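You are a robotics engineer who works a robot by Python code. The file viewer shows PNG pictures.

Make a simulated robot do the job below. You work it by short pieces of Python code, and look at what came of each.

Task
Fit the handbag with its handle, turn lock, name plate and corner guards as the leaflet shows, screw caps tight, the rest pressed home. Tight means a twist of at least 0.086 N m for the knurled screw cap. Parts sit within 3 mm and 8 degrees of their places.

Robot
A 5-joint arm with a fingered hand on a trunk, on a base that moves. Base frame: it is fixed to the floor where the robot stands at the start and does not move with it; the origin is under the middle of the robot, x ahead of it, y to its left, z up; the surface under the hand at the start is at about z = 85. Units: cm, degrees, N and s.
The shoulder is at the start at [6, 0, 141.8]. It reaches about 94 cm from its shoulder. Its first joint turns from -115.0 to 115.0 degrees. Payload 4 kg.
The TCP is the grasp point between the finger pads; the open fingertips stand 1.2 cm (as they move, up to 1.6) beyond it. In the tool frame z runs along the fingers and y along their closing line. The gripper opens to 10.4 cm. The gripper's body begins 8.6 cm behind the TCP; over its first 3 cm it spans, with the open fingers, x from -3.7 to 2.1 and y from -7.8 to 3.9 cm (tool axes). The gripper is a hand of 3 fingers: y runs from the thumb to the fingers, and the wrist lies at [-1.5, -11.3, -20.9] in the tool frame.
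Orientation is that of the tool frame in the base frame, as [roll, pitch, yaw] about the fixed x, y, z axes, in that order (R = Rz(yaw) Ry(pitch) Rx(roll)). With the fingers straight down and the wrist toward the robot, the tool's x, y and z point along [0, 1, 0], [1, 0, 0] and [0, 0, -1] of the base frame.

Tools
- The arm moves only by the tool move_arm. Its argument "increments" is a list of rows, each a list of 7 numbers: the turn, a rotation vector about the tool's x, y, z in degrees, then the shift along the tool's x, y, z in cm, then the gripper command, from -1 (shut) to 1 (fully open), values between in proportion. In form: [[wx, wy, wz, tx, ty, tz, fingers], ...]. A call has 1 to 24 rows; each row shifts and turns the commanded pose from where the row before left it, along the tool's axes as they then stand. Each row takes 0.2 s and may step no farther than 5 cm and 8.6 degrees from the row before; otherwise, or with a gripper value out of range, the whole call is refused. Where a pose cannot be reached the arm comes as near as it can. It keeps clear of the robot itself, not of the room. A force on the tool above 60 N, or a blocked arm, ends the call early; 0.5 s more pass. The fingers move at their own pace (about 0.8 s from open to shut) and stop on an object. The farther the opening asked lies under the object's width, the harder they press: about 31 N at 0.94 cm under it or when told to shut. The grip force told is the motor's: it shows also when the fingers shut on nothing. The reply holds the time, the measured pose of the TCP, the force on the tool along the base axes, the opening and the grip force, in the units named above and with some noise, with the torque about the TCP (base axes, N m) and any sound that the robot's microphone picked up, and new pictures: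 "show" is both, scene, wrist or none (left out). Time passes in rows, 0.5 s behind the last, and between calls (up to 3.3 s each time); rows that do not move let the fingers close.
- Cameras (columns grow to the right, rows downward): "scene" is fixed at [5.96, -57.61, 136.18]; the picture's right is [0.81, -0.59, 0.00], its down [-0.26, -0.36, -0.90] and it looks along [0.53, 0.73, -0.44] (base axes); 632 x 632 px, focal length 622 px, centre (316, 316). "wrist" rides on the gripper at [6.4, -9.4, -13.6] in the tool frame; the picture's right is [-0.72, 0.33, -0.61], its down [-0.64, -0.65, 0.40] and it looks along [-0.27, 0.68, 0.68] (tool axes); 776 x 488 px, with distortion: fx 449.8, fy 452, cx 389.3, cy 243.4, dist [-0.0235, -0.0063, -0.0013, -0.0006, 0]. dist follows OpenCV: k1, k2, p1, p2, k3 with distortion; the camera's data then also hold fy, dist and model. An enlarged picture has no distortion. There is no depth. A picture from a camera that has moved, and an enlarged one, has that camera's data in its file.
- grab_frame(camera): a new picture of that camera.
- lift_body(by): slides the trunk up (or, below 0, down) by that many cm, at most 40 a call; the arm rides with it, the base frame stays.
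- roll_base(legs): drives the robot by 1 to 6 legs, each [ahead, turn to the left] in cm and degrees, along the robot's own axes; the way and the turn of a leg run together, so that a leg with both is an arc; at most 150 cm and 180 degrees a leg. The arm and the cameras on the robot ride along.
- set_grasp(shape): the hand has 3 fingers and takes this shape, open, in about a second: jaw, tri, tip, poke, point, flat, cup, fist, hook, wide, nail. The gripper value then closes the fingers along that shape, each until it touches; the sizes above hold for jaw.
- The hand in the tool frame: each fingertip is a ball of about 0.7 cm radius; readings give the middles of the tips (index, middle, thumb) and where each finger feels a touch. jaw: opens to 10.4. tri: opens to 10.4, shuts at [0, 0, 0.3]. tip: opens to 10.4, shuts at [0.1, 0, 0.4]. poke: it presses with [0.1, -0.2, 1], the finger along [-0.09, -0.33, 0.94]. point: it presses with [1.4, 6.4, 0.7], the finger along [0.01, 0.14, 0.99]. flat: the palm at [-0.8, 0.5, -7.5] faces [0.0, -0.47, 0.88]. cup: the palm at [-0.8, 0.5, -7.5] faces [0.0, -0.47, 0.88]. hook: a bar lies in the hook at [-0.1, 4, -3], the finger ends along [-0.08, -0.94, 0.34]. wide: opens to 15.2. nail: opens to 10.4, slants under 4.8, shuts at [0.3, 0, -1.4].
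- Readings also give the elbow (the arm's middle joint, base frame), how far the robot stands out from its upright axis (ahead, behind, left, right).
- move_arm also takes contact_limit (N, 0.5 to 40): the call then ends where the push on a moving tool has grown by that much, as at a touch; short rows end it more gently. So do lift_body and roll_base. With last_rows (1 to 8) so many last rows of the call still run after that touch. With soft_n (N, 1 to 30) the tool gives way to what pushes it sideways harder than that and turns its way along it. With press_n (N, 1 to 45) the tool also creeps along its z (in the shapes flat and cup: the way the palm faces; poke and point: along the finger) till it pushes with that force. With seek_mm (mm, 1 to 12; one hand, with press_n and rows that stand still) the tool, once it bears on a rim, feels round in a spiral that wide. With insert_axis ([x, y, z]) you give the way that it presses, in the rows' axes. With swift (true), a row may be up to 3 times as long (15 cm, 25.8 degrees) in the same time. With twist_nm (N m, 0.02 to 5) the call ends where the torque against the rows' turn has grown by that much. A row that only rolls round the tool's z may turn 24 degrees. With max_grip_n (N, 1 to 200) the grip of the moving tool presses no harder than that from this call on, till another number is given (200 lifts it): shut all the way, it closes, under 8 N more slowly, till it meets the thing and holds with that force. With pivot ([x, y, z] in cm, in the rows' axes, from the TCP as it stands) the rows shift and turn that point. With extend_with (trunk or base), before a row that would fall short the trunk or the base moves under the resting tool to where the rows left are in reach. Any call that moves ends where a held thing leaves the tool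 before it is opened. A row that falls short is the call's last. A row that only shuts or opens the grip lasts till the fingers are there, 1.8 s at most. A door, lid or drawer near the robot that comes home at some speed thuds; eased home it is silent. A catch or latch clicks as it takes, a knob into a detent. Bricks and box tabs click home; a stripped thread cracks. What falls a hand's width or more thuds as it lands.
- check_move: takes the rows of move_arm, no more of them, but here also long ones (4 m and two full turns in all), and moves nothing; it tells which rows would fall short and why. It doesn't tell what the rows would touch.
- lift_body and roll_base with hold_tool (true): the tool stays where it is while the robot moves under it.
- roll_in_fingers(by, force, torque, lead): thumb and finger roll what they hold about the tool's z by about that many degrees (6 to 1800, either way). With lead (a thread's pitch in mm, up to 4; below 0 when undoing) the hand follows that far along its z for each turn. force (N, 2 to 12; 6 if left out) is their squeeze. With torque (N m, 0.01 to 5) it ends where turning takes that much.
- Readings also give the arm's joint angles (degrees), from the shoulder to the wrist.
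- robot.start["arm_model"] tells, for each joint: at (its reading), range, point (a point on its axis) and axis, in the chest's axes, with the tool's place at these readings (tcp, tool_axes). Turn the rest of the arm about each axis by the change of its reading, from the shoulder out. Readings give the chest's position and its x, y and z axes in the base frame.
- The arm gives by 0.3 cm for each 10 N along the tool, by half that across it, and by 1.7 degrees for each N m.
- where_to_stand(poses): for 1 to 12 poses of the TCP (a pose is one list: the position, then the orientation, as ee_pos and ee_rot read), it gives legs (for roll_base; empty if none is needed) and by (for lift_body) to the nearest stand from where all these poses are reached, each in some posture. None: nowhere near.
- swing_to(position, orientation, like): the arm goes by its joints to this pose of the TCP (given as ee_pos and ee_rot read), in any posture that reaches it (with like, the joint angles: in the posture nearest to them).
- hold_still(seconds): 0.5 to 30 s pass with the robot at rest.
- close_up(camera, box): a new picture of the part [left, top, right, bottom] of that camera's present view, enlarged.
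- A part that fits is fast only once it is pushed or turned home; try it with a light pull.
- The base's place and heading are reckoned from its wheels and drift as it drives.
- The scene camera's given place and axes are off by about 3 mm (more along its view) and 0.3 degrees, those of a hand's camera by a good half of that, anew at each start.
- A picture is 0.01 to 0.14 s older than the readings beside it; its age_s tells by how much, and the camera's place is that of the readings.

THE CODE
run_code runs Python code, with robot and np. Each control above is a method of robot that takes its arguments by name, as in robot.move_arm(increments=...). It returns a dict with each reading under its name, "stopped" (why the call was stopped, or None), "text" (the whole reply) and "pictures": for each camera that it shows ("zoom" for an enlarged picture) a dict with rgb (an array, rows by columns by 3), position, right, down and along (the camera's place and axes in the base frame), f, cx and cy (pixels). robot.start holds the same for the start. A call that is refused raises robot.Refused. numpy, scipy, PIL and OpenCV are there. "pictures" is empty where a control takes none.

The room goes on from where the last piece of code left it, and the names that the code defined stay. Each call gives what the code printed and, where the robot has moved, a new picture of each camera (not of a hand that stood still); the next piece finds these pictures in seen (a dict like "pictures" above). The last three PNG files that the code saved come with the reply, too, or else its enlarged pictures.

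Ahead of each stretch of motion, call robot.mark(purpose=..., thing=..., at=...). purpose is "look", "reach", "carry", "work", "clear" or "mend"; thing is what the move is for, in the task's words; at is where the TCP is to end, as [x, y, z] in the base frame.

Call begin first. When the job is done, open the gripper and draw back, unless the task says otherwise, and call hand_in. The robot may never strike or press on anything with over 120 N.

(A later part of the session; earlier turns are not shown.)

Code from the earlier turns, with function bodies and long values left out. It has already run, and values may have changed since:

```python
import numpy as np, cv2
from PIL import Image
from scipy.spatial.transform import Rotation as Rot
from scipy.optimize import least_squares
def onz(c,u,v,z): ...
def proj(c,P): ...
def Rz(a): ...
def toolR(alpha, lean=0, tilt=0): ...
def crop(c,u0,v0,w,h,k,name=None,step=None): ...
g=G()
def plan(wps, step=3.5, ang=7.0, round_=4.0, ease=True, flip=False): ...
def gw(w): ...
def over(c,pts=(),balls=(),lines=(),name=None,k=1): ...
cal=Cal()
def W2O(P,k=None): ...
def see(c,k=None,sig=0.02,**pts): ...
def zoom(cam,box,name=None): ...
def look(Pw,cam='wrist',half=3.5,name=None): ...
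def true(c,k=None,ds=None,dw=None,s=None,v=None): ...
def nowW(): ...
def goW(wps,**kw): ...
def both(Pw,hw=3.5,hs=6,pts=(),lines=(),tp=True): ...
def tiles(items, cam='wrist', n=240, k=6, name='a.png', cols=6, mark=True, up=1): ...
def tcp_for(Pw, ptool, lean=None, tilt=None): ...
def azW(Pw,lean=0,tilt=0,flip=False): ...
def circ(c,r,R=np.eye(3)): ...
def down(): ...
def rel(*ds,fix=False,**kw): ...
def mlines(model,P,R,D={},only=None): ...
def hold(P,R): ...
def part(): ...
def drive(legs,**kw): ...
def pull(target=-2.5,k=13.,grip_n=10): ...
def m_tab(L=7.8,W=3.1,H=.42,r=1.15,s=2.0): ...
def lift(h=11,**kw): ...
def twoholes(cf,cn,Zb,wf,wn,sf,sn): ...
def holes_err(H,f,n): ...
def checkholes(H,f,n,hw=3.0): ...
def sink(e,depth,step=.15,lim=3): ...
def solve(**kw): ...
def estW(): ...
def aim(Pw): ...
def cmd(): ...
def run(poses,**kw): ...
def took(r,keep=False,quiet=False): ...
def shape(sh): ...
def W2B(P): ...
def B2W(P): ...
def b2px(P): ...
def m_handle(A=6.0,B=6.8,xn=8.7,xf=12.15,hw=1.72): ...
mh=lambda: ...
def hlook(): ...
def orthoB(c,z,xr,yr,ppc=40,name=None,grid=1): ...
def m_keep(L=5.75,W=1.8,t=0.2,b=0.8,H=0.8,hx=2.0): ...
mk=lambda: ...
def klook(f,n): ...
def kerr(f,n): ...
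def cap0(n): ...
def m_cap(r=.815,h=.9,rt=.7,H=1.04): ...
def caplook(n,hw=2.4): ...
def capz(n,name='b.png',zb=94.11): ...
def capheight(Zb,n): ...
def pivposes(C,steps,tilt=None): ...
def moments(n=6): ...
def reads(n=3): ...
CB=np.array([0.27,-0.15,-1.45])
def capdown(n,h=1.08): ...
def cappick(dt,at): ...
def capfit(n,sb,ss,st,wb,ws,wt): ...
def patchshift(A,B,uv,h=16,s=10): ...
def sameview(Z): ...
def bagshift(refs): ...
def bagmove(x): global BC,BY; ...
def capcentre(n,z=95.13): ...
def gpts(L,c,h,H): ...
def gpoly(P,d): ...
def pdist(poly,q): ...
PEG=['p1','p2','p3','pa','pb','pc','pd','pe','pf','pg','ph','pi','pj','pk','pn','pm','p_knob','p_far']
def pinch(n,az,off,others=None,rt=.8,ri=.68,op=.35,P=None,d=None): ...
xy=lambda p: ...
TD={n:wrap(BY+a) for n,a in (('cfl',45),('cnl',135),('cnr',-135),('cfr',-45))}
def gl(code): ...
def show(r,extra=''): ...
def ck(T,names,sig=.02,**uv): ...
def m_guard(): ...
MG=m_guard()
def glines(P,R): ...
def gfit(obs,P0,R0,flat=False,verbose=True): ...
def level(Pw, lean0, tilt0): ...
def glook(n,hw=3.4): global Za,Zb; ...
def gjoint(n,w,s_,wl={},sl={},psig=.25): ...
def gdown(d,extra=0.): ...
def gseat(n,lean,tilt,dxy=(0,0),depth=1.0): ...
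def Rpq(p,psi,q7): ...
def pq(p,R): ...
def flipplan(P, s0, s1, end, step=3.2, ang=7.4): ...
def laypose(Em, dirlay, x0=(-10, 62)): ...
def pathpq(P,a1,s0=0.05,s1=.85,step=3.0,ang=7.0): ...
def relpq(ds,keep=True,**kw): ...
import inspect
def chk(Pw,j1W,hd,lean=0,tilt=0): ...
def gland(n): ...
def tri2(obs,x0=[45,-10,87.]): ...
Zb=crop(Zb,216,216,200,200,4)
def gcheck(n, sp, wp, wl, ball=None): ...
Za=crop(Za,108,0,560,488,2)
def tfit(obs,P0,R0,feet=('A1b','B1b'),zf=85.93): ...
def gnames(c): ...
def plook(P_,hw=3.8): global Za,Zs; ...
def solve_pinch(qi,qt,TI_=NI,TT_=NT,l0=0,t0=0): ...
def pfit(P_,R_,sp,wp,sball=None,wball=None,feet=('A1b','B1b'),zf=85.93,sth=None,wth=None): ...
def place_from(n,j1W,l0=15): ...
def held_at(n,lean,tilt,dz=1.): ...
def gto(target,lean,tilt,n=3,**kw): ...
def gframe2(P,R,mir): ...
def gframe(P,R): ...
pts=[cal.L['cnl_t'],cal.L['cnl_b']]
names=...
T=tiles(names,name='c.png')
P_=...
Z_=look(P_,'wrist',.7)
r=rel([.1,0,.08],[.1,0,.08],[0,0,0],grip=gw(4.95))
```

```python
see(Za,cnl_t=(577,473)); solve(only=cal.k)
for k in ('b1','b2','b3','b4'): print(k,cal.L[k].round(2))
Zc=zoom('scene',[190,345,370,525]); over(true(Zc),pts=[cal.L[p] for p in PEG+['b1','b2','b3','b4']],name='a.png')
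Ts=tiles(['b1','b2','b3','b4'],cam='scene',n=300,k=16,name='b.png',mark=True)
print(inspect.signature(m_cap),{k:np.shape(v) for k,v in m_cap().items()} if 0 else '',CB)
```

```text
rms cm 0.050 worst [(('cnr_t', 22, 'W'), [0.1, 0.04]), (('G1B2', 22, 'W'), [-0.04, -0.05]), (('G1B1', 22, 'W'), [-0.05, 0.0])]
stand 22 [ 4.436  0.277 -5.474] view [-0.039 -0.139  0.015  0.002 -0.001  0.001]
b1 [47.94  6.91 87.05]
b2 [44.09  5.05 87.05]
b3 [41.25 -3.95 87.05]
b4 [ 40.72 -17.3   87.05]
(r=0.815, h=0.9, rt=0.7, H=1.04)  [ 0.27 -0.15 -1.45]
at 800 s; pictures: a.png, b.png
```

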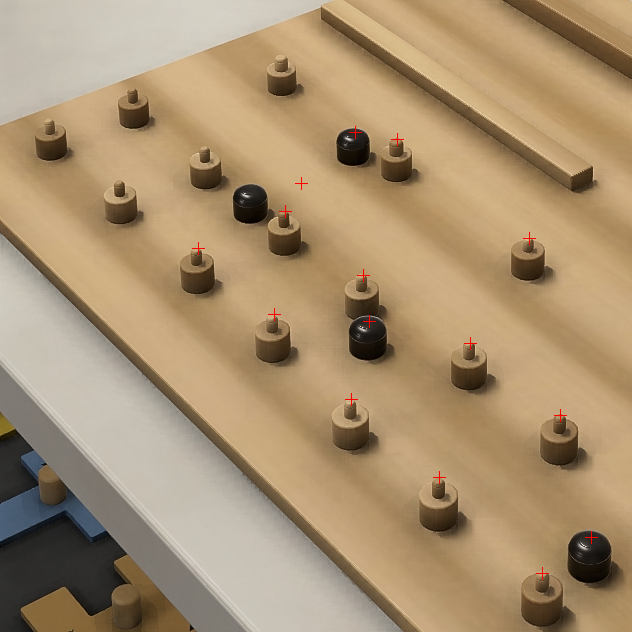

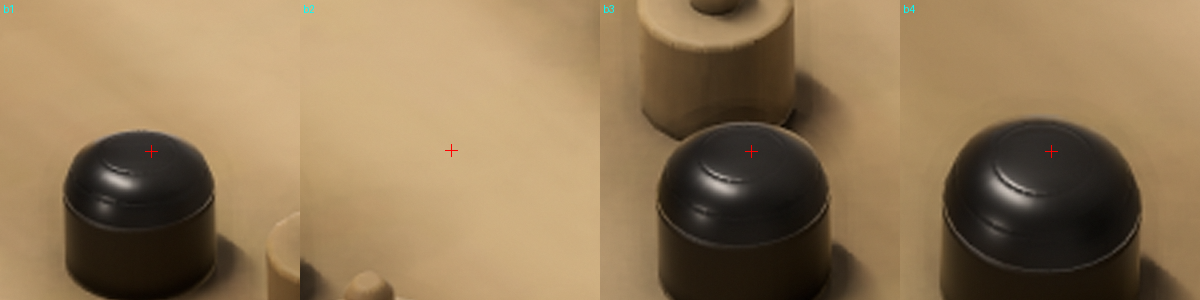

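```python
cs=true(Zc)
for nm,uv in dict(q1=(51,123),q2=(133,91),q3=(281,57),q4=(205,150),q5=(119,183),p2_=(284,213),p1_=(396,140),pc_=(361,277),pb_=(272,318),pj_=(0,0)).items():
    if uv[0]: print(nm,onz(cs,*uv,87.45).round(2))
for nm,uv in dict(q1=(51,123),q2=(133,91),q3=(281,57),q4=(205,150),q5=(119,183)).items(): cal.L[nm]=onz(cs,*uv,87.45)
cal.L['b2']=onz(cs,250,190,87.05); cal.obs=[o for o in cal.obs if o[1]!='b2']; print(cal.L['b2'])
Zt=[]
for k in ('b1','b2','b3','b4'):
    Z=look(cal.L[k]-[0,0,.55],'scene',5.5); Zt.append(crop(Z,256,256,120,120,4))
Image.fromarray(np.hstack([np.asarray(z['rgb']).astype(np.uint8) for z in Zt])).save('a.png')
```

```text
q1 [37.79 14.51 87.45]
q2 [41.77 14.74 87.45]
q3 [48.38 13.41 87.45]
q4 [41.92  8.95 87.45]
q5 [37.94  8.9  87.45]
p2_ [42.13  3.26 87.45]
p1_ [48.63  4.96 87.45]
pc_ [42.23 -1.94 87.45]
pb_ [38.25 -2.09 87.45]
[42.188  5.914 87.05 ]
at 800 s; pictures: a.png
```

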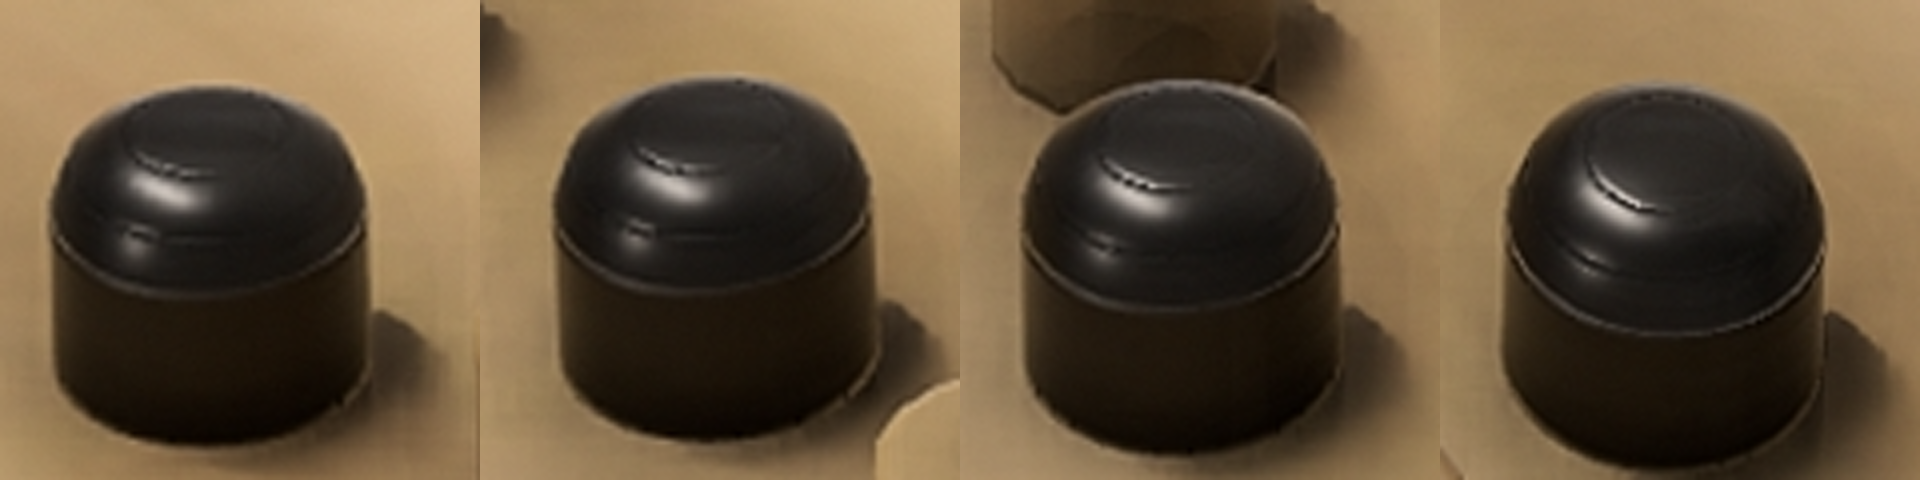

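```python
D=[(52,370,445,296,(205,131)),(76,395,441,293,(232,128)),(63,380,454,310,(220,137)),(65,386,470,336,(228,155))]
BN=['b1','b2','b3','b4']
def ff(x):
    r_,h_,H_=x[8:]; out=[]
    for i,(l,rr,bt,sh,tp) in enumerate(D):
        c=true(Zt[i]); P=np.r_[x[2*i:2*i+2],85.93]
        t=np.linspace(0,2*np.pi,200); ring=lambda z:np.array([proj(c,P+[r_*np.cos(a_),r_*np.sin(a_),z]) for a_ in t])
        B,M,S=ring(0),ring(h_/2),ring(h_)
        out+=[M[:,0].min()-l,M[:,0].max()-rr,B[:,1].max()-bt,S[:,1].max()-sh,*(proj(c,P+[0,0,H_])-tp)]
    return np.array(out)/230
so=least_squares(ff,np.r_[np.concatenate([cal.L[k][:2] for k in BN]),.7,.7,1.1]); print(so.x.round(3),np.abs(so.fun).max())
rB,hB,HB=so.x[8:]
for i,k in enumerate(BN): cal.L[k]=np.r_[so.x[2*i:2*i+2],85.93+HB]
cal.obs=[o for o in cal.obs if o[1] not in BN]
def m_blk(): return dict(bot=circ([0,0,0],rB),sh=circ([0,0,hB],rB),top=circ([0,0,HB],.36),ct=np.array([0,0,HB]))
ALLP=PEG+['q1','q2','q3','q4','q5']
def hand_pts(w):
    # sample points of both fingers in the nail shape (tool axes), with radii
    out=[]
    for sg,rb,y0 in ((1,.68,w/2+.68),(-1,.79,w/2+.76)):
        b0=np.array([.27,sg*y0,-1.45]); k0=b0+[0,sg*1.95,-.72]
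        for t in np.linspace(0,.7,5): out.append((b0+(k0-b0)*t,rb))
        for xx in np.linspace(-.85,.85,5):
            for a_ in np.linspace(0,2*np.pi,16,endpoint=False): out.append((k0+[xx,.75*np.cos(a_),.75*np.sin(a_)],0.))
    return out
def capclear(n,lean,tilt,zb=.95,w=1.75,others=()):
    c=cap0(n)+[0,0,zb]; R=toolR(azW(c,lean,tilt),lean,tilt); p=c-R@CB; R=toolR(azW(p,lean,tilt),lean,tilt); p=c-R@CB; res={}
    Q=np.array([p+R@q for q,_ in hand_pts(w)]); rad=np.array([r_ for _,r_ in hand_pts(w)])
    for k in ALLP+list(others):
        d=np.linalg.norm(Q[:,:2]-cal.L[k][:2],axis=1); cyl=[(.65,86.87),(.23,cal.L[k][2])] if k in ALLP else [(.7,87.0)]
        res[k]=min((np.hypot(np.maximum(d-rr,0),np.maximum(Q[:,2]-zt,0))-rad-np.where((d<rr)&(Q[:,2]<zt),np.minimum(rr-d,zt-Q[:,2]),0)).min() for rr,zt in cyl)
    o=sorted(res,key=res.get)[:3]; print(n,'lean %3d tilt %2d az %.0f'%(lean,tilt,azW(p,lean,tilt)),[(k,round(res[k],2)) for k in o])
for n,ls in (('b1',(-20,-16,-12,-8)),('b2',(-20,-15,-10,-5,0,5)),('b3',(10,14,18,22)),('b4',(-8,-4,0,4))):
    for le in ls: capclear(n,le,-2,others=[k for k in BN if k!=n])
```

```text
[ 47.804   6.933  42.17    5.903  41.158  -3.949  40.612 -17.342   0.693   0.769   1.156] 0.011547836328739559
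b1 lean -20 tilt -2 az -18 [('p1', np.float64(0.36)), ('q4', np.float64(1.46)), ('b2', np.float64(1.57))]
b1 lean -16 tilt -2 az -23 [('p1', np.float64(0.23)), ('q4', np.float64(1.47)), ('b2', np.float64(1.8))]
b1 lean -12 tilt -2 az -27 [('p1', np.float64(0.09)), ('q4', np.float64(1.44)), ('b2', np.float64(2.07))]
b1 lean  -8 tilt -2 az -32 [('p1', np.float64(-0.06)), ('q4', np.float64(1.43)), ('b2', np.float64(2.39))]
b2 lean -20 tilt -2 az -22 [('q5', np.float64(0.3)), ('p2', np.float64(1.17)), ('q4', np.float64(1.27))]
b2 lean -15 tilt -2 az -28 [('q5', np.float64(0.4)), ('p2', np.float64(1.0)), ('q4', np.float64(1.1))]
b2 lean -10 tilt -2 az -34 [('q5', np.float64(0.49)), ('p2', np.float64(0.82)), ('q4', np.float64(0.91))]
b2 lean  -5 tilt -2 az -41 [('q5', np.float64(0.5)), ('p2', np.float64(0.63)), ('q4', np.float64(0.69))]
b2 lean   0 tilt -2 az -48 [('p2', np.float64(0.43)), ('q5', np.float64(0.43)), ('q4', np.float64(0.46))]
b2 lean   5 tilt -2 az -54 [('p2', np.float64(0.18)), ('q4', np.float64(0.22)), ('q5', np.float64(0.51))]
b3 lean  10 tilt -2 az -67 [('pd', np.float64(-0.09)), ('pb', np.float64(0.32)), ('pc', np.float64(0.51))]
b3 lean  14 tilt -2 az -72 [('pd', np.float64(-0.16)), ('pc', np.float64(0.38)), ('pb', np.float64(0.51))]
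b3 lean  18 tilt -2 az -76 [('pd', np.float64(0.11)), ('pc', np.float64(0.26)), ('pb', np.float64(0.7))]
b3 lean  22 tilt -2 az -81 [('pc', np.float64(0.16)), ('pd', np.float64(0.42)), ('pb', np.float64(0.83))]
b4 lean  -8 tilt -2 az -50 [('pf', np.float64(0.49)), ('pj', np.float64(0.61)), ('pk', np.float64(0.85))]
b4 lean  -4 tilt -2 az -55 [('pf', np.float64(0.57)), ('pj', np.float64(0.8)), ('pk', np.float64(0.99))]
b4 lean   0 tilt -2 az -60 [('pf', np.float64(0.64)), ('pj', np.float64(0.97)), ('pk', np.float64(1.12))]
b4 lean   4 tilt -2 az -66 [('pf', np.float64(0.62)), ('pj', np.float64(1.12)), ('pk', np.float64(1.24))]
at 800 s; pictures: none, as the robot has not moved
```

```python
def gohover(n,lean,tilt,via,h=2.75,w=1.8):
    g.lean,g.tilt=float(lean),float(tilt); tg=tcp_for(cap0(n)+[0,0,h],CB)
    robot.mark(purpose='reach',thing='push-on cap',at=[float(v) for v in W2O(tg-[0,0,h-.98])])
    poses=plan([(aim(np.array(p_,float)),l_,t_) for p_,l_,t_ in via]+[(aim(tg+[0,1.5,3.5]),g.lean,g.tilt),(aim(tg),g.lean,g.tilt)],flip=False,round_=3.)
    gr=[g.grip]*3+[gw(w)]*(len(poses)-3); print(len(poses))
    return run(poses,grip=gr)
p=nowW()[0]
r=gohover('b2',-3,-2,[(p+[0,0,3.5],5,-8),([50,38,97],0,-3)])
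print(r['fingertips'])
def blook(n,extra):
    global T,names
    c=true(g.cam); names=[k for k in extra if 15<proj(c,cal.L[k])[0]<761 and 15<proj(c,cal.L[k])[1]<473]; T=tiles(names,name='c.png')
    return both(cap0(n)+[0,0,1.5],3,5.5,lines=mlines(m_blk,cap0(n),np.eye(3)))
a,b=blook('b2',['b2','b1','p1','p2','pc','p3','b3','q3','q4','pd','pb'])
```

```text
21
t 804.9 odo [42.26  9.4  87.28] W [42.25  5.55 87.28] azW -43.5 lean -3.0 tilt -1.6 F [0.4, -1.7, 0.4] M [0.0, 0.03, -0.01] w 1.85 gf 0.0  
    joints allow a turn about the tool's z of: [0.0, 0.0]
[[0.29, 1.57, -1.3], [-0.88, -0.5, -4.72], [0.2, -1.69, -1.52]]
at 805 s; pictures: scene, wrist, c.png, a.png, b.png
```

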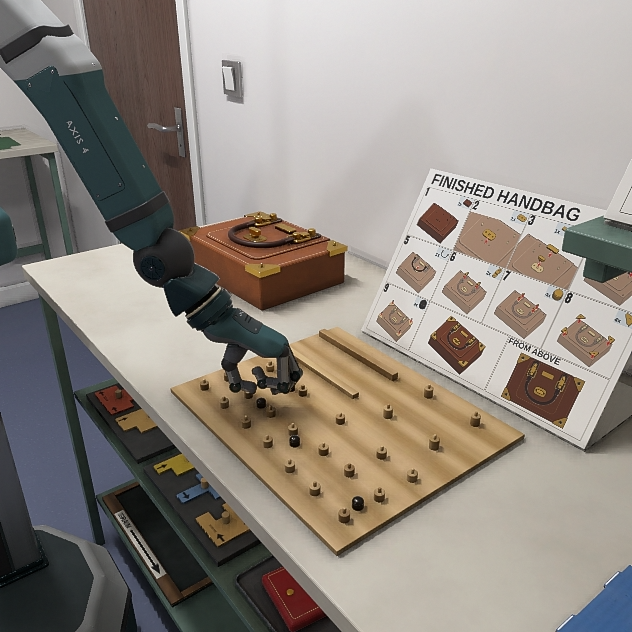

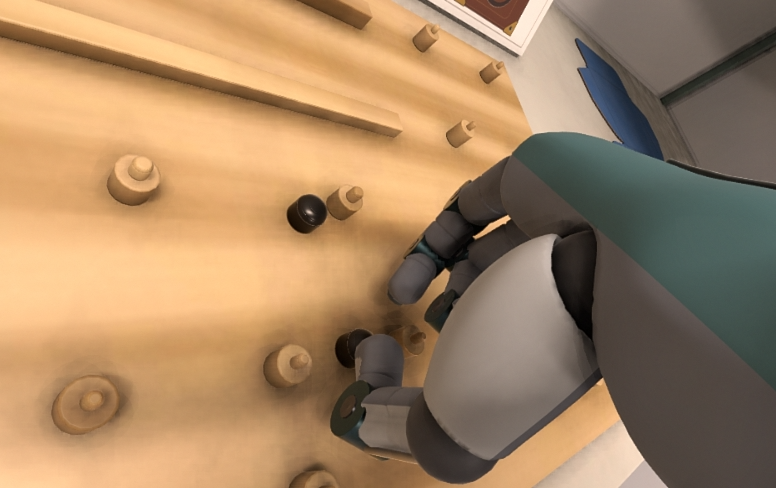

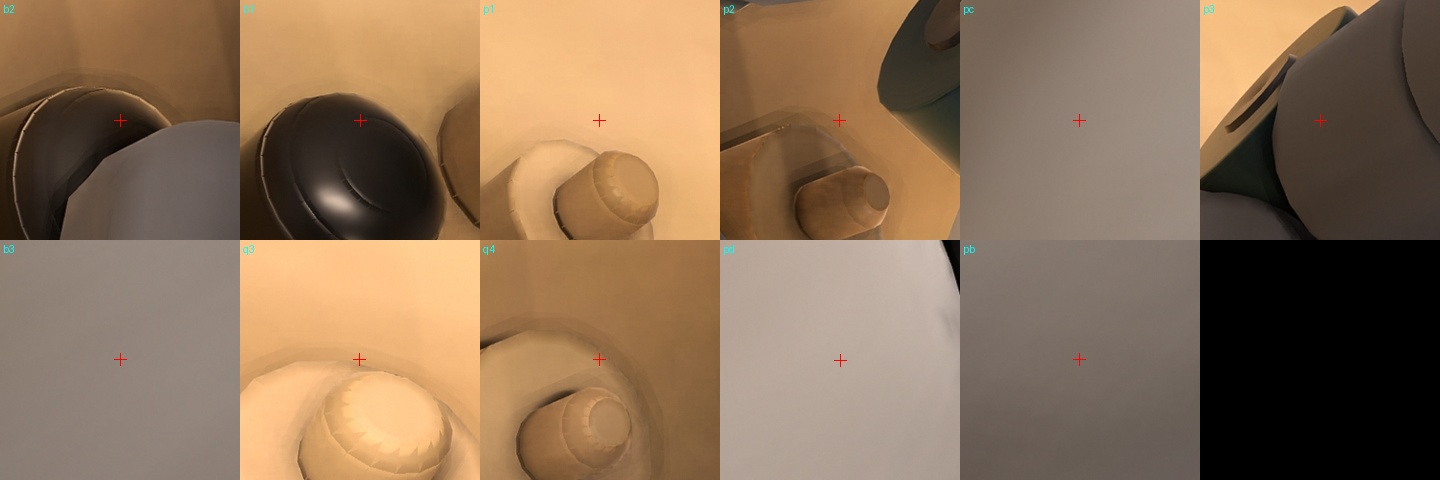

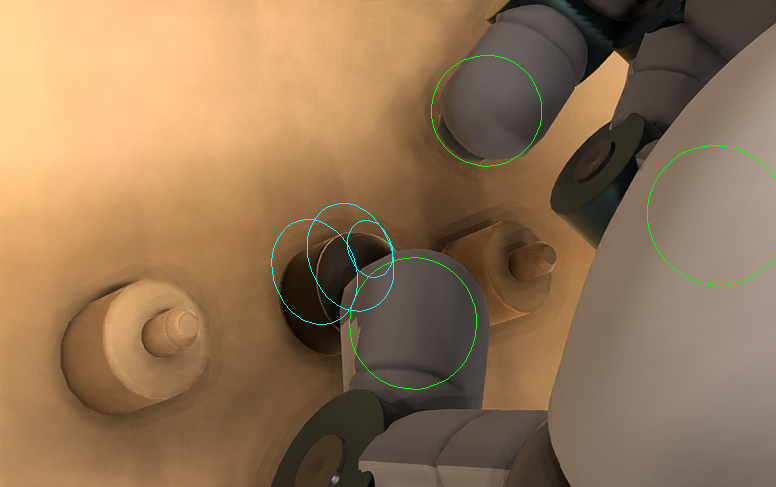

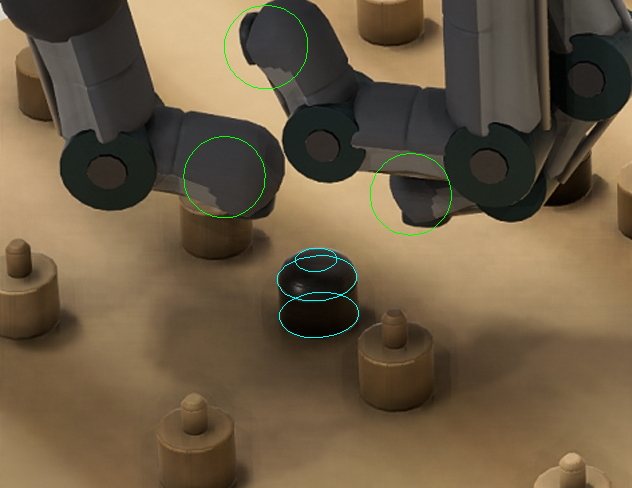

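```python
ck(T,names,b1=(381,165),p1=(633,181),p2=(876,191),q3=(394,407),q4=(608,424)); solve(only=cal.k)
print(nowW()[0],estW(),tcp_for(cap0('b2')+[0,0,2.75],CB))
a,b=both(cap0('b2')+[0,0,1.5],3,5.5,lines=mlines(m_blk,cap0('b2'),np.eye(3)))
```

```text
rms cm 0.063 worst [(('cnr_t', 22, 'W'), [0.12, 0.03]), (('q4', 22, 'W'), [0.09, 0.03]), (('p1', 22, 'W'), [-0.02, -0.08])]
stand 22 [ 4.475 -0.04  -5.141] view [ 0.104  0.063 -0.085 -0.022  0.015  0.252]
[42.531  5.554 87.123] [42.531  5.554 87.123] [42.076  5.514 87.252]
at 805 s; pictures: a.png, b.png
```

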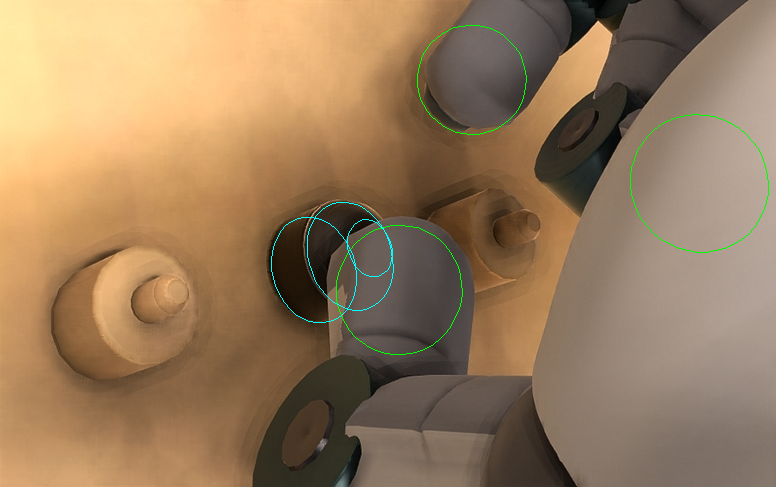

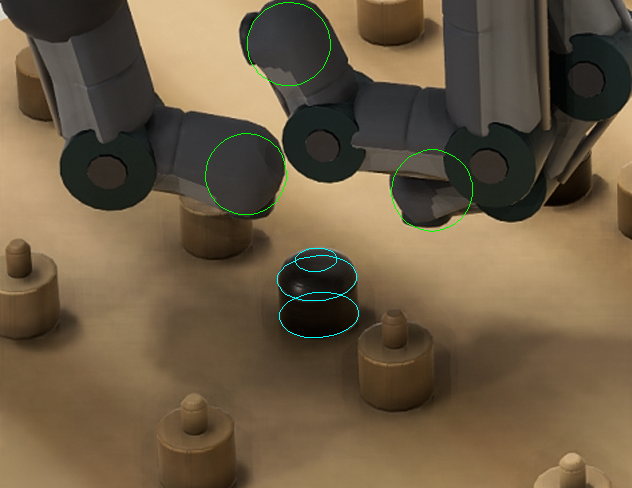

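```python
def bdown(n,h=.98,off=(0,0,0)):
    tgt=tcp_for(cap0(n)+[0,0,h],CB+np.array(off)); d=tgt-estW(); print(d)
    r=rel([d[0]*.6,d[1]*.6,-.1],[d[0]*.4,d[1]*.4,-.35],[0,0,(d[2]+.45)*.4],[0,0,(d[2]+.45)*.33],[0,0,(d[2]+.45)*.2],[0,0,(d[2]+.45)*.07],contact_limit=2.5,grip=g.grip); print(r.get('touch'))
    return both(cap0(n)+[0,0,.9],2.4,4.5,lines=mlines(m_blk,cap0(n),np.eye(3)))
a,b=bdown('b2')
```

```text
[-0.455 -0.039 -1.641]
t 806.5 odo [41.79  9.38 85.55] W [42.1   5.49 85.55] azW -43.6 lean -2.9 tilt -1.6 F [0.0, -0.5, 0.6] M [0.02, -0.02, -0.01] w 1.85 gf 0.1  
    joints allow a turn about the tool's z of: [0.0, 0.0]
None
at 807 s; pictures: scene, wrist, a.png, b.png
```

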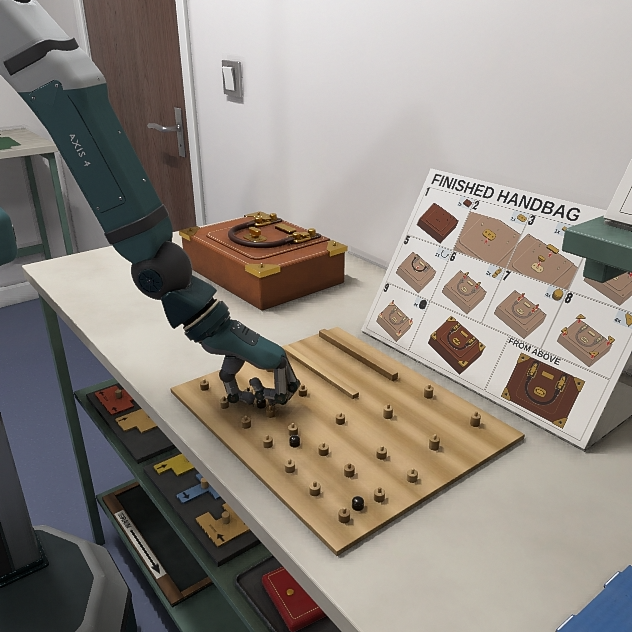

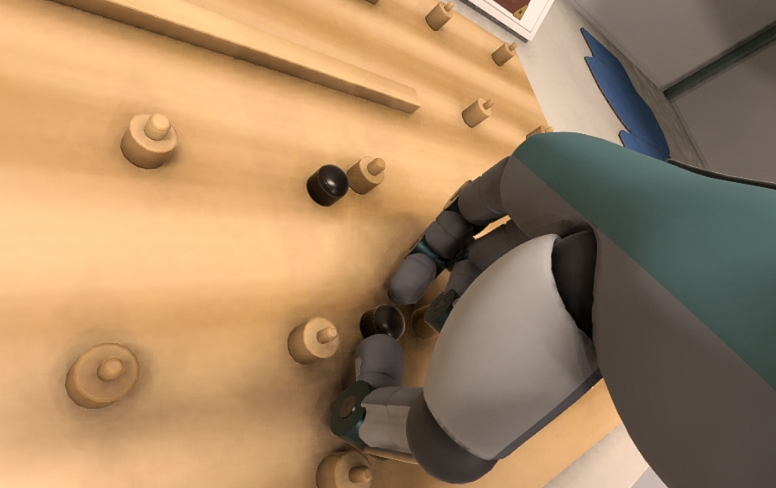

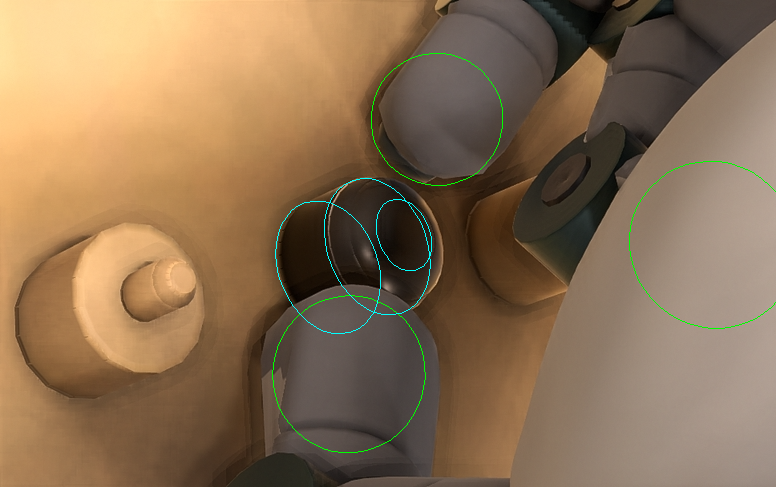

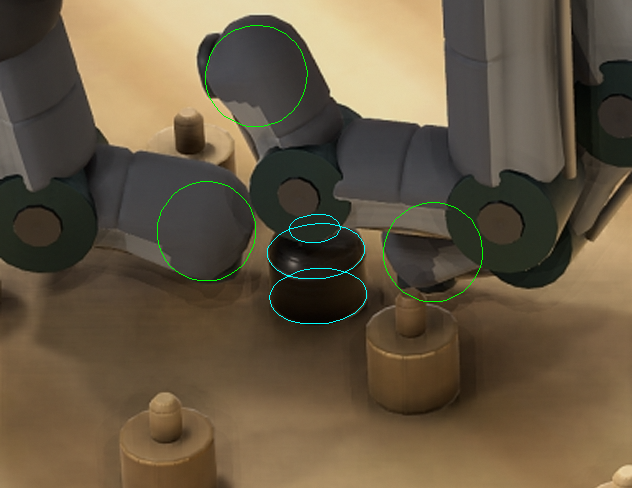

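```python
def bpick(n,dst,dt=(0,0,0),dz=0):
    p,R=nowW(); d=R@np.array(dt,float)+[0,0,dz]
    r=rel(d,[0,0,0],[0,0,0],grip=[g.grip,-1,-1],max_grip_n=7); print(r['fingertips'],r.get('touch'))
    hold(cap0(n),np.eye(3))
    robot.mark(purpose='carry',thing='push-on cap',at=[float(v) for v in W2O(cal.L[dst+'_t']+[0,0,-1.1])])
    r=rel([0,0,.25],[0,0,.45],[0,0,.6],[0,0,.5],grip=-1,max_grip_n=7); print(r['fingertips'],r.get('touch'))
    return bview()
def bview(n=None,hw=2.2):
    global Za,Zb
    P_,R_=part(); Za=look(P_+[0,0,.4],'wrist',hw); Za=crop(Za,108,0,560,488,1.8); Zb=look(P_+[0,0,.3],'scene',5.0); Zb=crop(Zb,176,206,280,220,3.6)
    L=mlines(m_blk,P_,R_); pts=[cal.L[n+e] for e in ('_t','_b')] if n else []
    over(true(Za),lines=L,pts=pts,name='a.png'); over(true(Zb),lines=L,pts=pts,name='b.png')
bpick('b2','cfl',dz=-.07)
```

```text
t 808.0 odo [41.8   9.39 85.6 ] W [42.11  5.5  85.6 ] azW -43.5 lean -3.0 tilt -1.8 F [0.1, 0.3, 1.4] M [-0.01, 0.02, -0.04] w 0.91 gf 6.9  
    mean force: [-0.1, 0.0, 0.63]
    touch: [[0.24, 0.57, -1.06], -, [0.32, -0.8, -1.04]]
    joints allow a turn about the tool's z of: [0.0, 0.0]
[[0.41, 1.08, -1.41], [-0.91, -0.46, -5.38], [0.29, -1.35, -1.43]] [[0.24, 0.57, -1.06], None, [0.32, -0.8, -1.04]]
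in hand [ 0.336 -0.142 -0.479] part rpy now [0. 0. 0.] tool az -43.6
t 809.1 odo [41.82  9.47 87.23] W [42.14  5.58 87.23] azW -43.5 lean -3.0 tilt -1.8 F [0.6, 0.7, 0.2] M [-0.01, 0.0, 0.02] w 0.90 gf 7.1  
    touch: [[0.18, 0.53, -0.78], -, [0.34, -0.76, -1.07]]
    joints allow a turn about the tool's z of: [0.0, 0.0]
[[0.31, 1.06, -1.42], [-0.91, -0.26, -5.9], [0.28, -1.32, -1.48]] [[0.18, 0.53, -0.78], None, [0.34, -0.76, -1.07]]
at 809 s; pictures: scene, wrist, a.png, b.png
```

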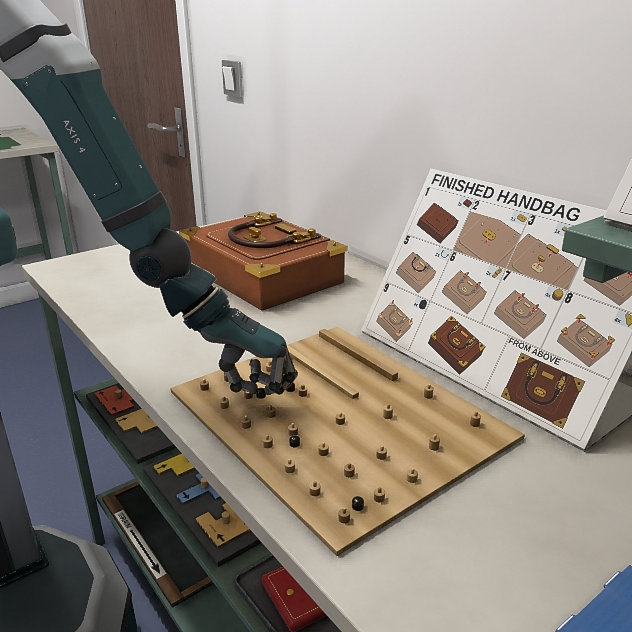

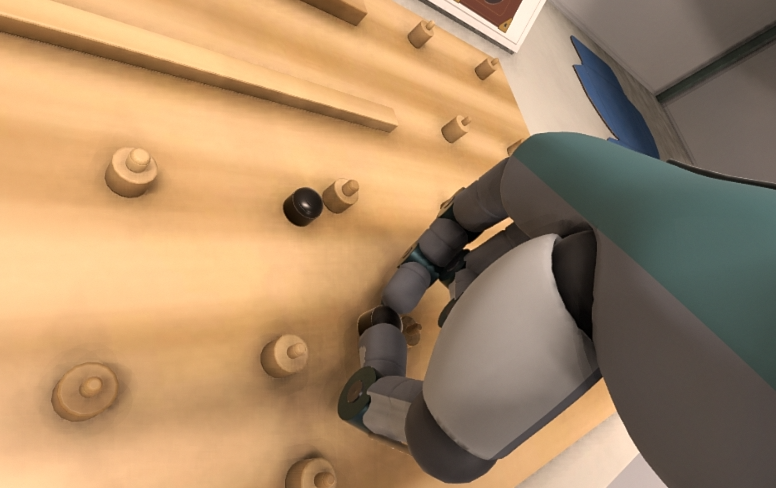

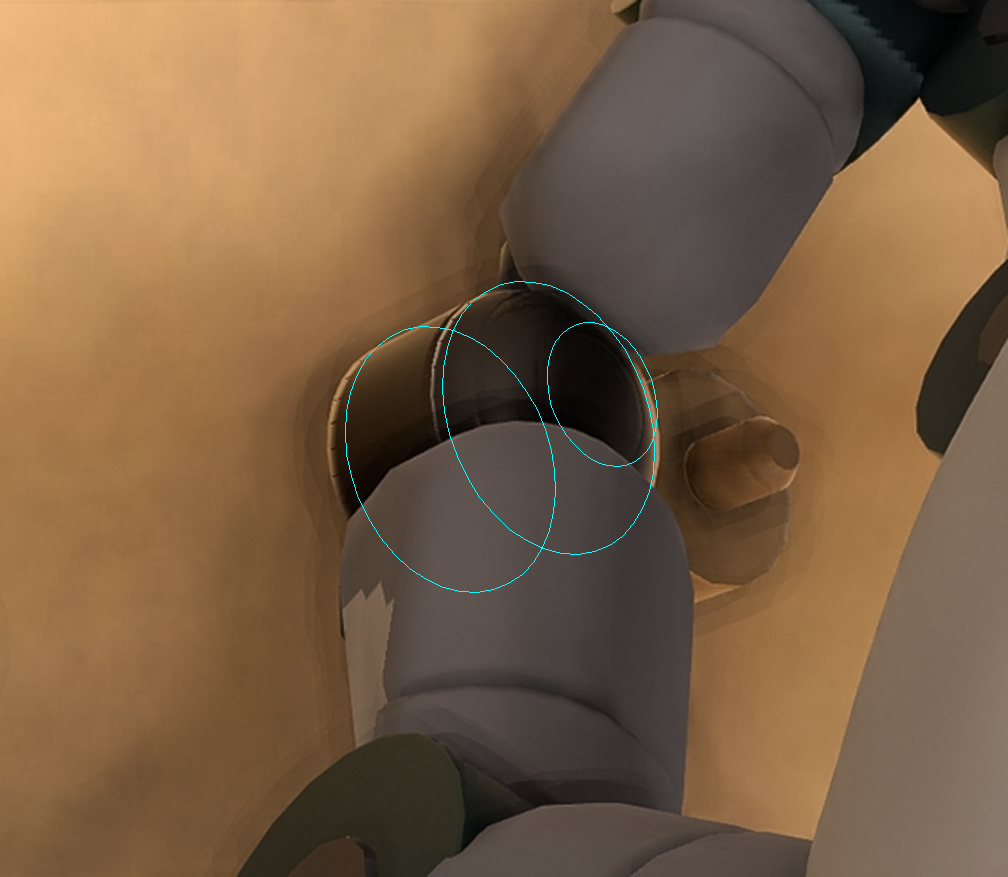

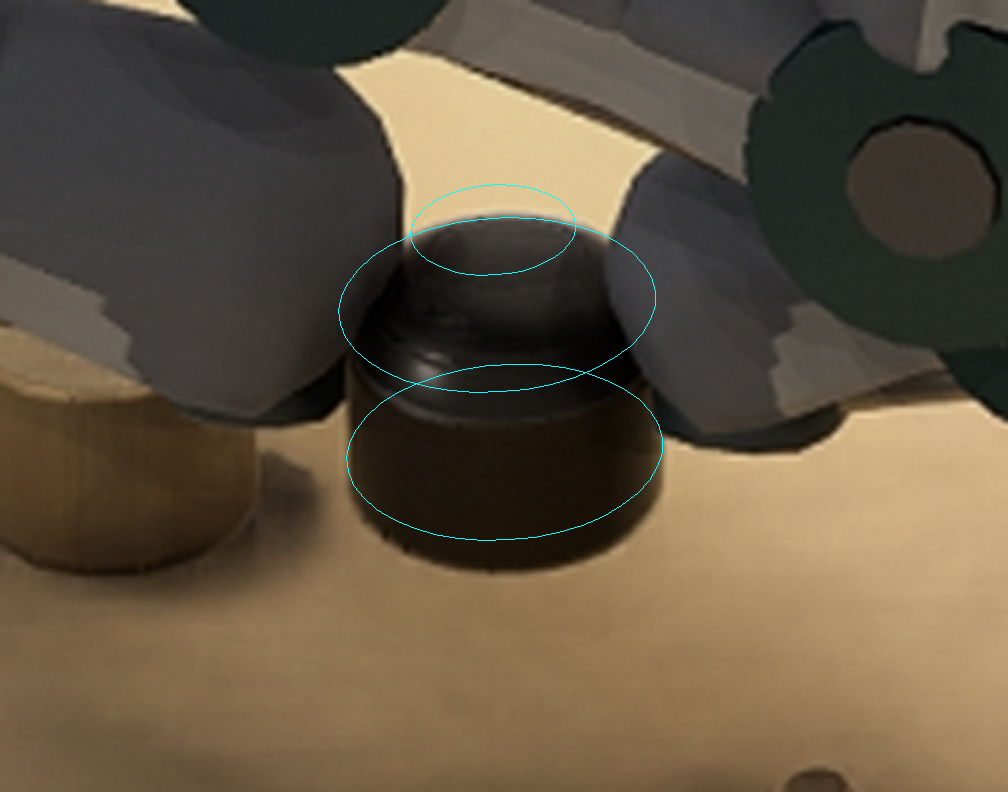

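```python
g.Pt=g.Pt+[0,0,.13]
def bcarry(dst,lean,tilt,via,h=.55):
    g.lean,g.tilt=float(lean),float(tilt); tg=tcp_for(cal.L[dst+'_t']+[0,0,h],g.Pt); p=nowW()[0]
    wps=[(p+[0,0,3],lean,tilt)]+[(np.array(v,float),lean,tilt) for v in via]+[(tg+[-.8,0,3.0],lean,tilt),(tg,lean,tilt)]
    r=goW(wps,grip=-1,max_grip_n=12,round_=3.); print(r['fingertips'],r.get('touch'),r['joint angles']); bview(dst)
bcarry('cfl',-3,-2,[[50,18,97],[66,48,99]])
```

```text
t 814.2 odo [71.03 68.82 94.21] W [76.55 62.07 94.21] azW 13.6 lean -3.1 tilt -2.0 F [-0.8, 0.5, 0.7] M [0.0, -0.01, -0.01] w 0.80 gf 11.5  
    touch: [[0.41, 0.61, -0.76], -, [0.39, -0.81, -0.88]]
    joints allow a turn about the tool's z of: [0.0, 0.0]
[[0.47, 0.96, -1.26], [-0.83, -0.19, -5.83], [0.28, -1.32, -1.48]] [[0.41, 0.61, -0.76], None, [0.39, -0.81, -0.88]] [-99.6, 65.3, 0.0, 57.0, 0.0, 18.6, -4.7]
at 814 s; pictures: scene, wrist, a.png, b.png
```

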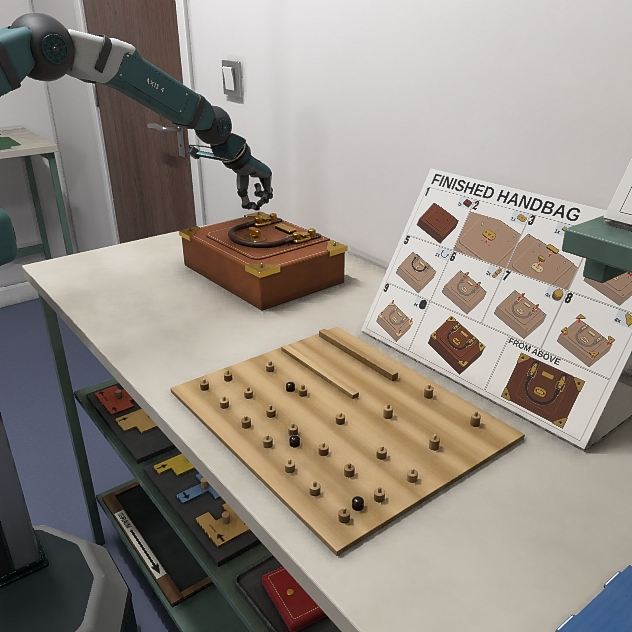

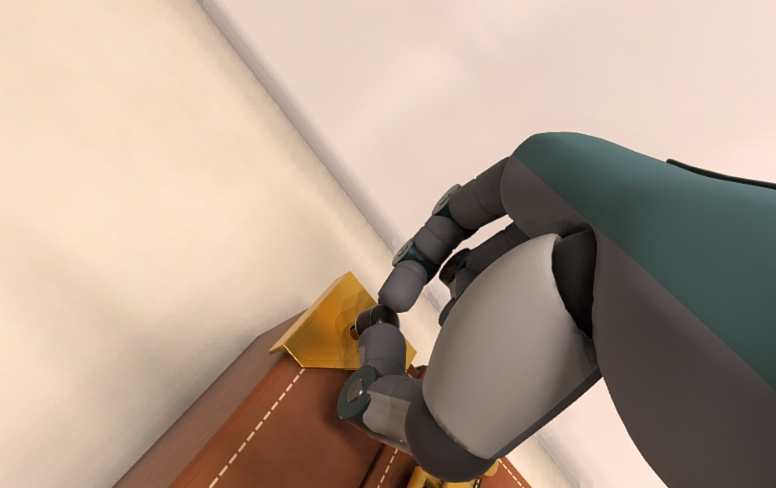

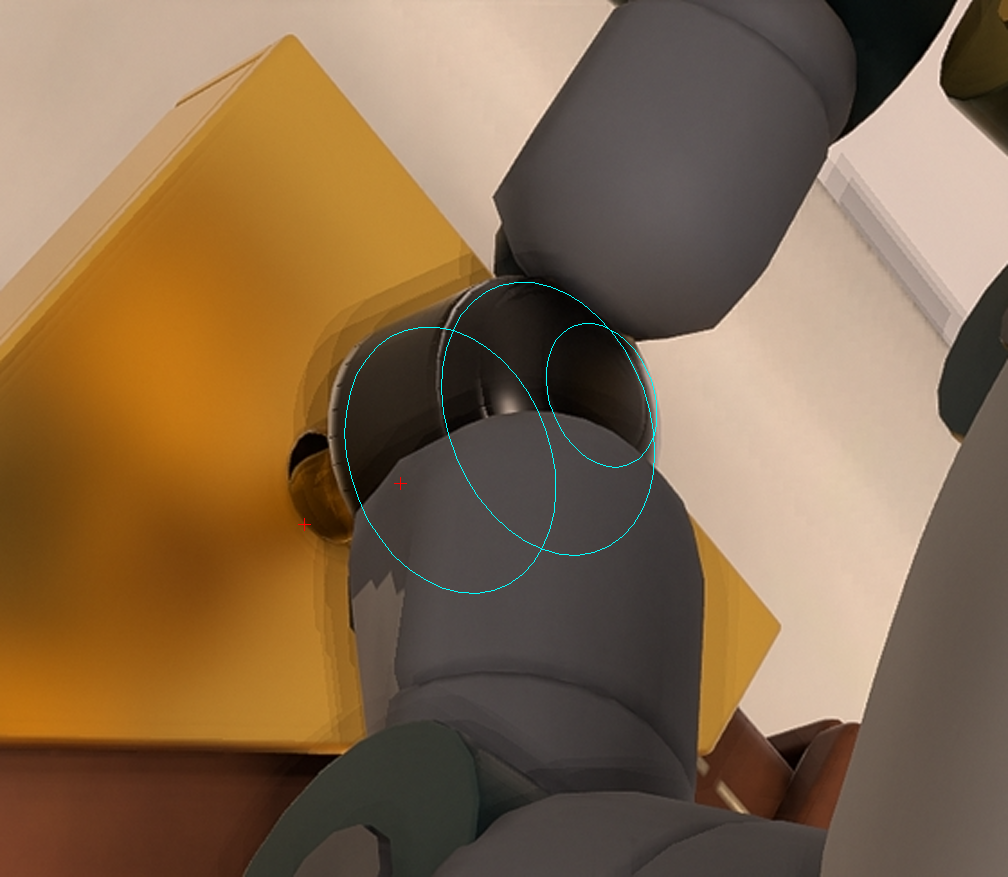

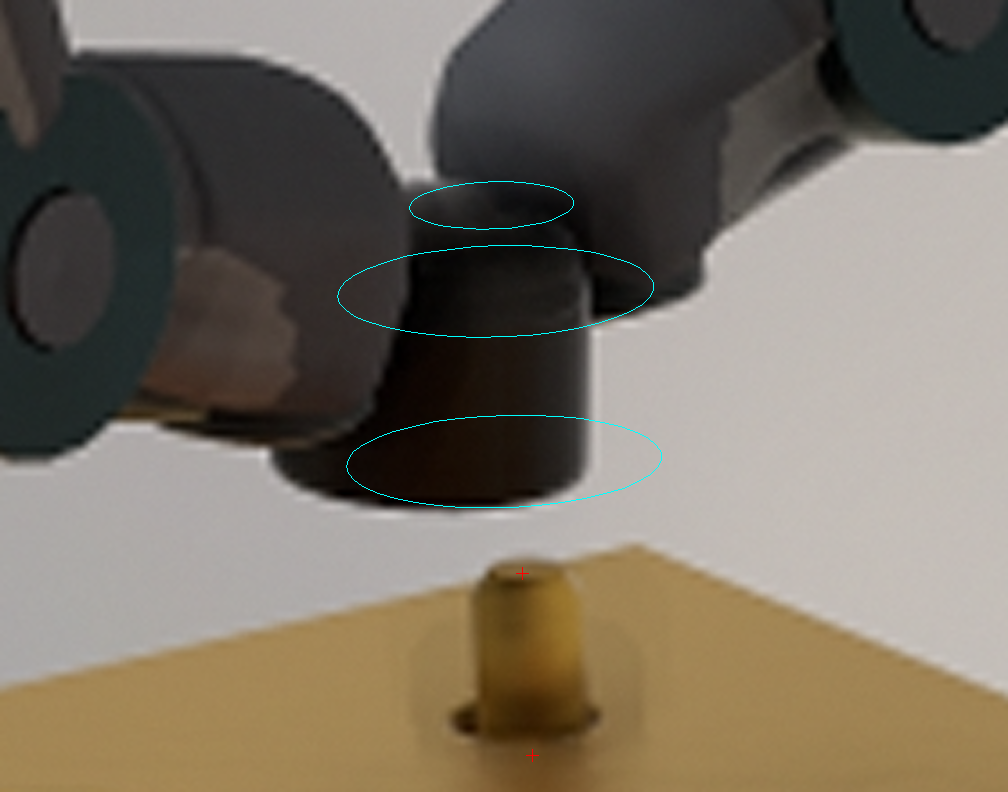

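```python
def ring(r_,z,n=120):
    t=np.linspace(0,2*np.pi,n); return np.stack([r_*np.cos(t),r_*np.sin(t),z+0*t],1)
def pj(c,Q):
    D=Q-c['position']; z=D@c['along']; return np.stack([c['cx']+c['f']*(D@c['right'])/z,c['cy']+c['f']*(D@c['down'])/z],1)
def cdist(c,Q,uv):
    S=pj(c,Q); A_,B_=S[:-1],S[1:]; d=B_-A_; out=[]
    for q in np.atleast_2d(uv):
        t=np.clip(((q-A_)*d).sum(1)/(d*d).sum(1),0,1); v=q-A_-t[:,None]*d; i=np.argmin((v*v).sum(1))
        out.append(np.sign(d[i,0]*v[i,1]-d[i,1]*v[i,0])*np.linalg.norm(v[i]))
    return out
RB_={'bot':ring(rB,0),'sh':ring(rB,hB),'top':ring(.36,HB)}
def bjoint(n,w,s_,wg={},sg={},psig=.35):
    cw=true(Za); cs=true(Zb); P0_,R0_=part(); p0_,Rt0=nowW(); Gp=cal.L[n+'_t']*[1,1,0]+[0,0,93.36]; top=cal.L[n+'_t']
    def un(x):
        c=dict(cw); c['position']=cw['position']+x[5:8]; c2=dict(cs); c2['position']=cs['position']+x[8:11]
        return P0_+x[:3],Rot.from_rotvec([x[3],x[4],0],degrees=True).as_matrix()@R0_,c,c2,Gp+[x[11],x[12],0],Rz(TD[n]+x[13])
    def ff(x,full=False):
        P,R,c,c2,G_,Rg_=un(x); out=[]
        for cam,pts,lm in ((c,w,wg),(c2,s_,sg)):
            sc=np.dot(P-cam['position'],cam['along'])/cam['f']/.02
            for k,uv in pts.items():
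                out+=list((proj(cam,P+R@[0,0,HB])-uv)*sc) if k=='ct' else [v*sc for v in cdist(cam,RB_[k]@R.T+P,np.array(uv,float))]
            for k,uv in lm.items():
                if k=='hole': out+=[v*sc for v in cdist(cam,ring(.335,0)+G_,np.array(uv,float))]
                elif k=='pin': out+=[v*sc for v in cdist(cam,ring(.24,0)+Gp-[0,0,.03],np.array(uv,float))]
                elif k=='t': out+=list((proj(cam,top)-uv)*sc)
                elif k in MG: out+=list((proj(cam,G_+Rg_@MG[k])-uv)*sc*.7)
                else: out+=list((proj(cam,cal.L[k])-uv)*sc*.5)
        if full: return np.array(out)*.02
        return np.r_[out,x[3:5]/5,x[5:8]/psig,x[8:11]/.04,(x[:3]-x[5:8])/.1,x[11:13]/.04,x[13]/2]
    so=least_squares(ff,np.zeros(14),loss='soft_l1',f_scale=2.); P,R,c,c2,G_,Rg_=un(so.x); r_=ff(so.x,True); sd=np.sqrt(np.diag(np.linalg.inv(so.jac.T@so.jac)))
    p=p0_+so.x[5:8]; g.Pt=Rt0.T@(P-p); g.Rt=Rt0.T@R; g.hoff=so.x[5:8]; e=top-P
    print('cap',P.round(3),'axis tilt',np.degrees(R[:2,2]).round(1),'rms %.3f max %.3f'%(np.sqrt(np.mean(r_**2)),np.abs(r_).max()),'sd',sd[:5].round(2),'hand off',g.hoff.round(2),'in hand',g.Pt.round(2),'guard',so.x[11:].round(2)); print(' to pin',e.round(3))
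    L=mlines(m_blk,P,R)+glines(G_,Rg_); over(c,lines=L,pts=[top],name='a.png'); over(c2,lines=L,pts=[top],name='b.png'); return P,R,e
P_,R_,e=bjoint('cfl',dict(bot=[(330,440),(334,390),(350,357),(344,495)],sh=[(438,385),(445,330),(470,291),(441,420)]),dict(bot=[(272,455),(340,502),(430,514),(520,503),(587,465)],sh=[(592,290)]),
   wg=dict(hole=[(287,475),(315,431),(335,546),(295,515)],C=(290,33),B1=(783,627)),sg=dict(t=(524,571),O=(526,718),C=(636,543)))
```

```text
cap [75.925 62.391 94.575] axis tilt [ 2.3 -2.9] rms 0.008 max 0.020 sd [0.03 0.05 0.02 1.74 2.08] hand off [-0.24 -0.02  0.02] in hand [ 0.45 -0.2  -0.36] guard [-0.01  0.02 -0.45]
 to pin [ 0.375 -0.117 -0.529]
at 814 s; pictures: a.png, b.png
```

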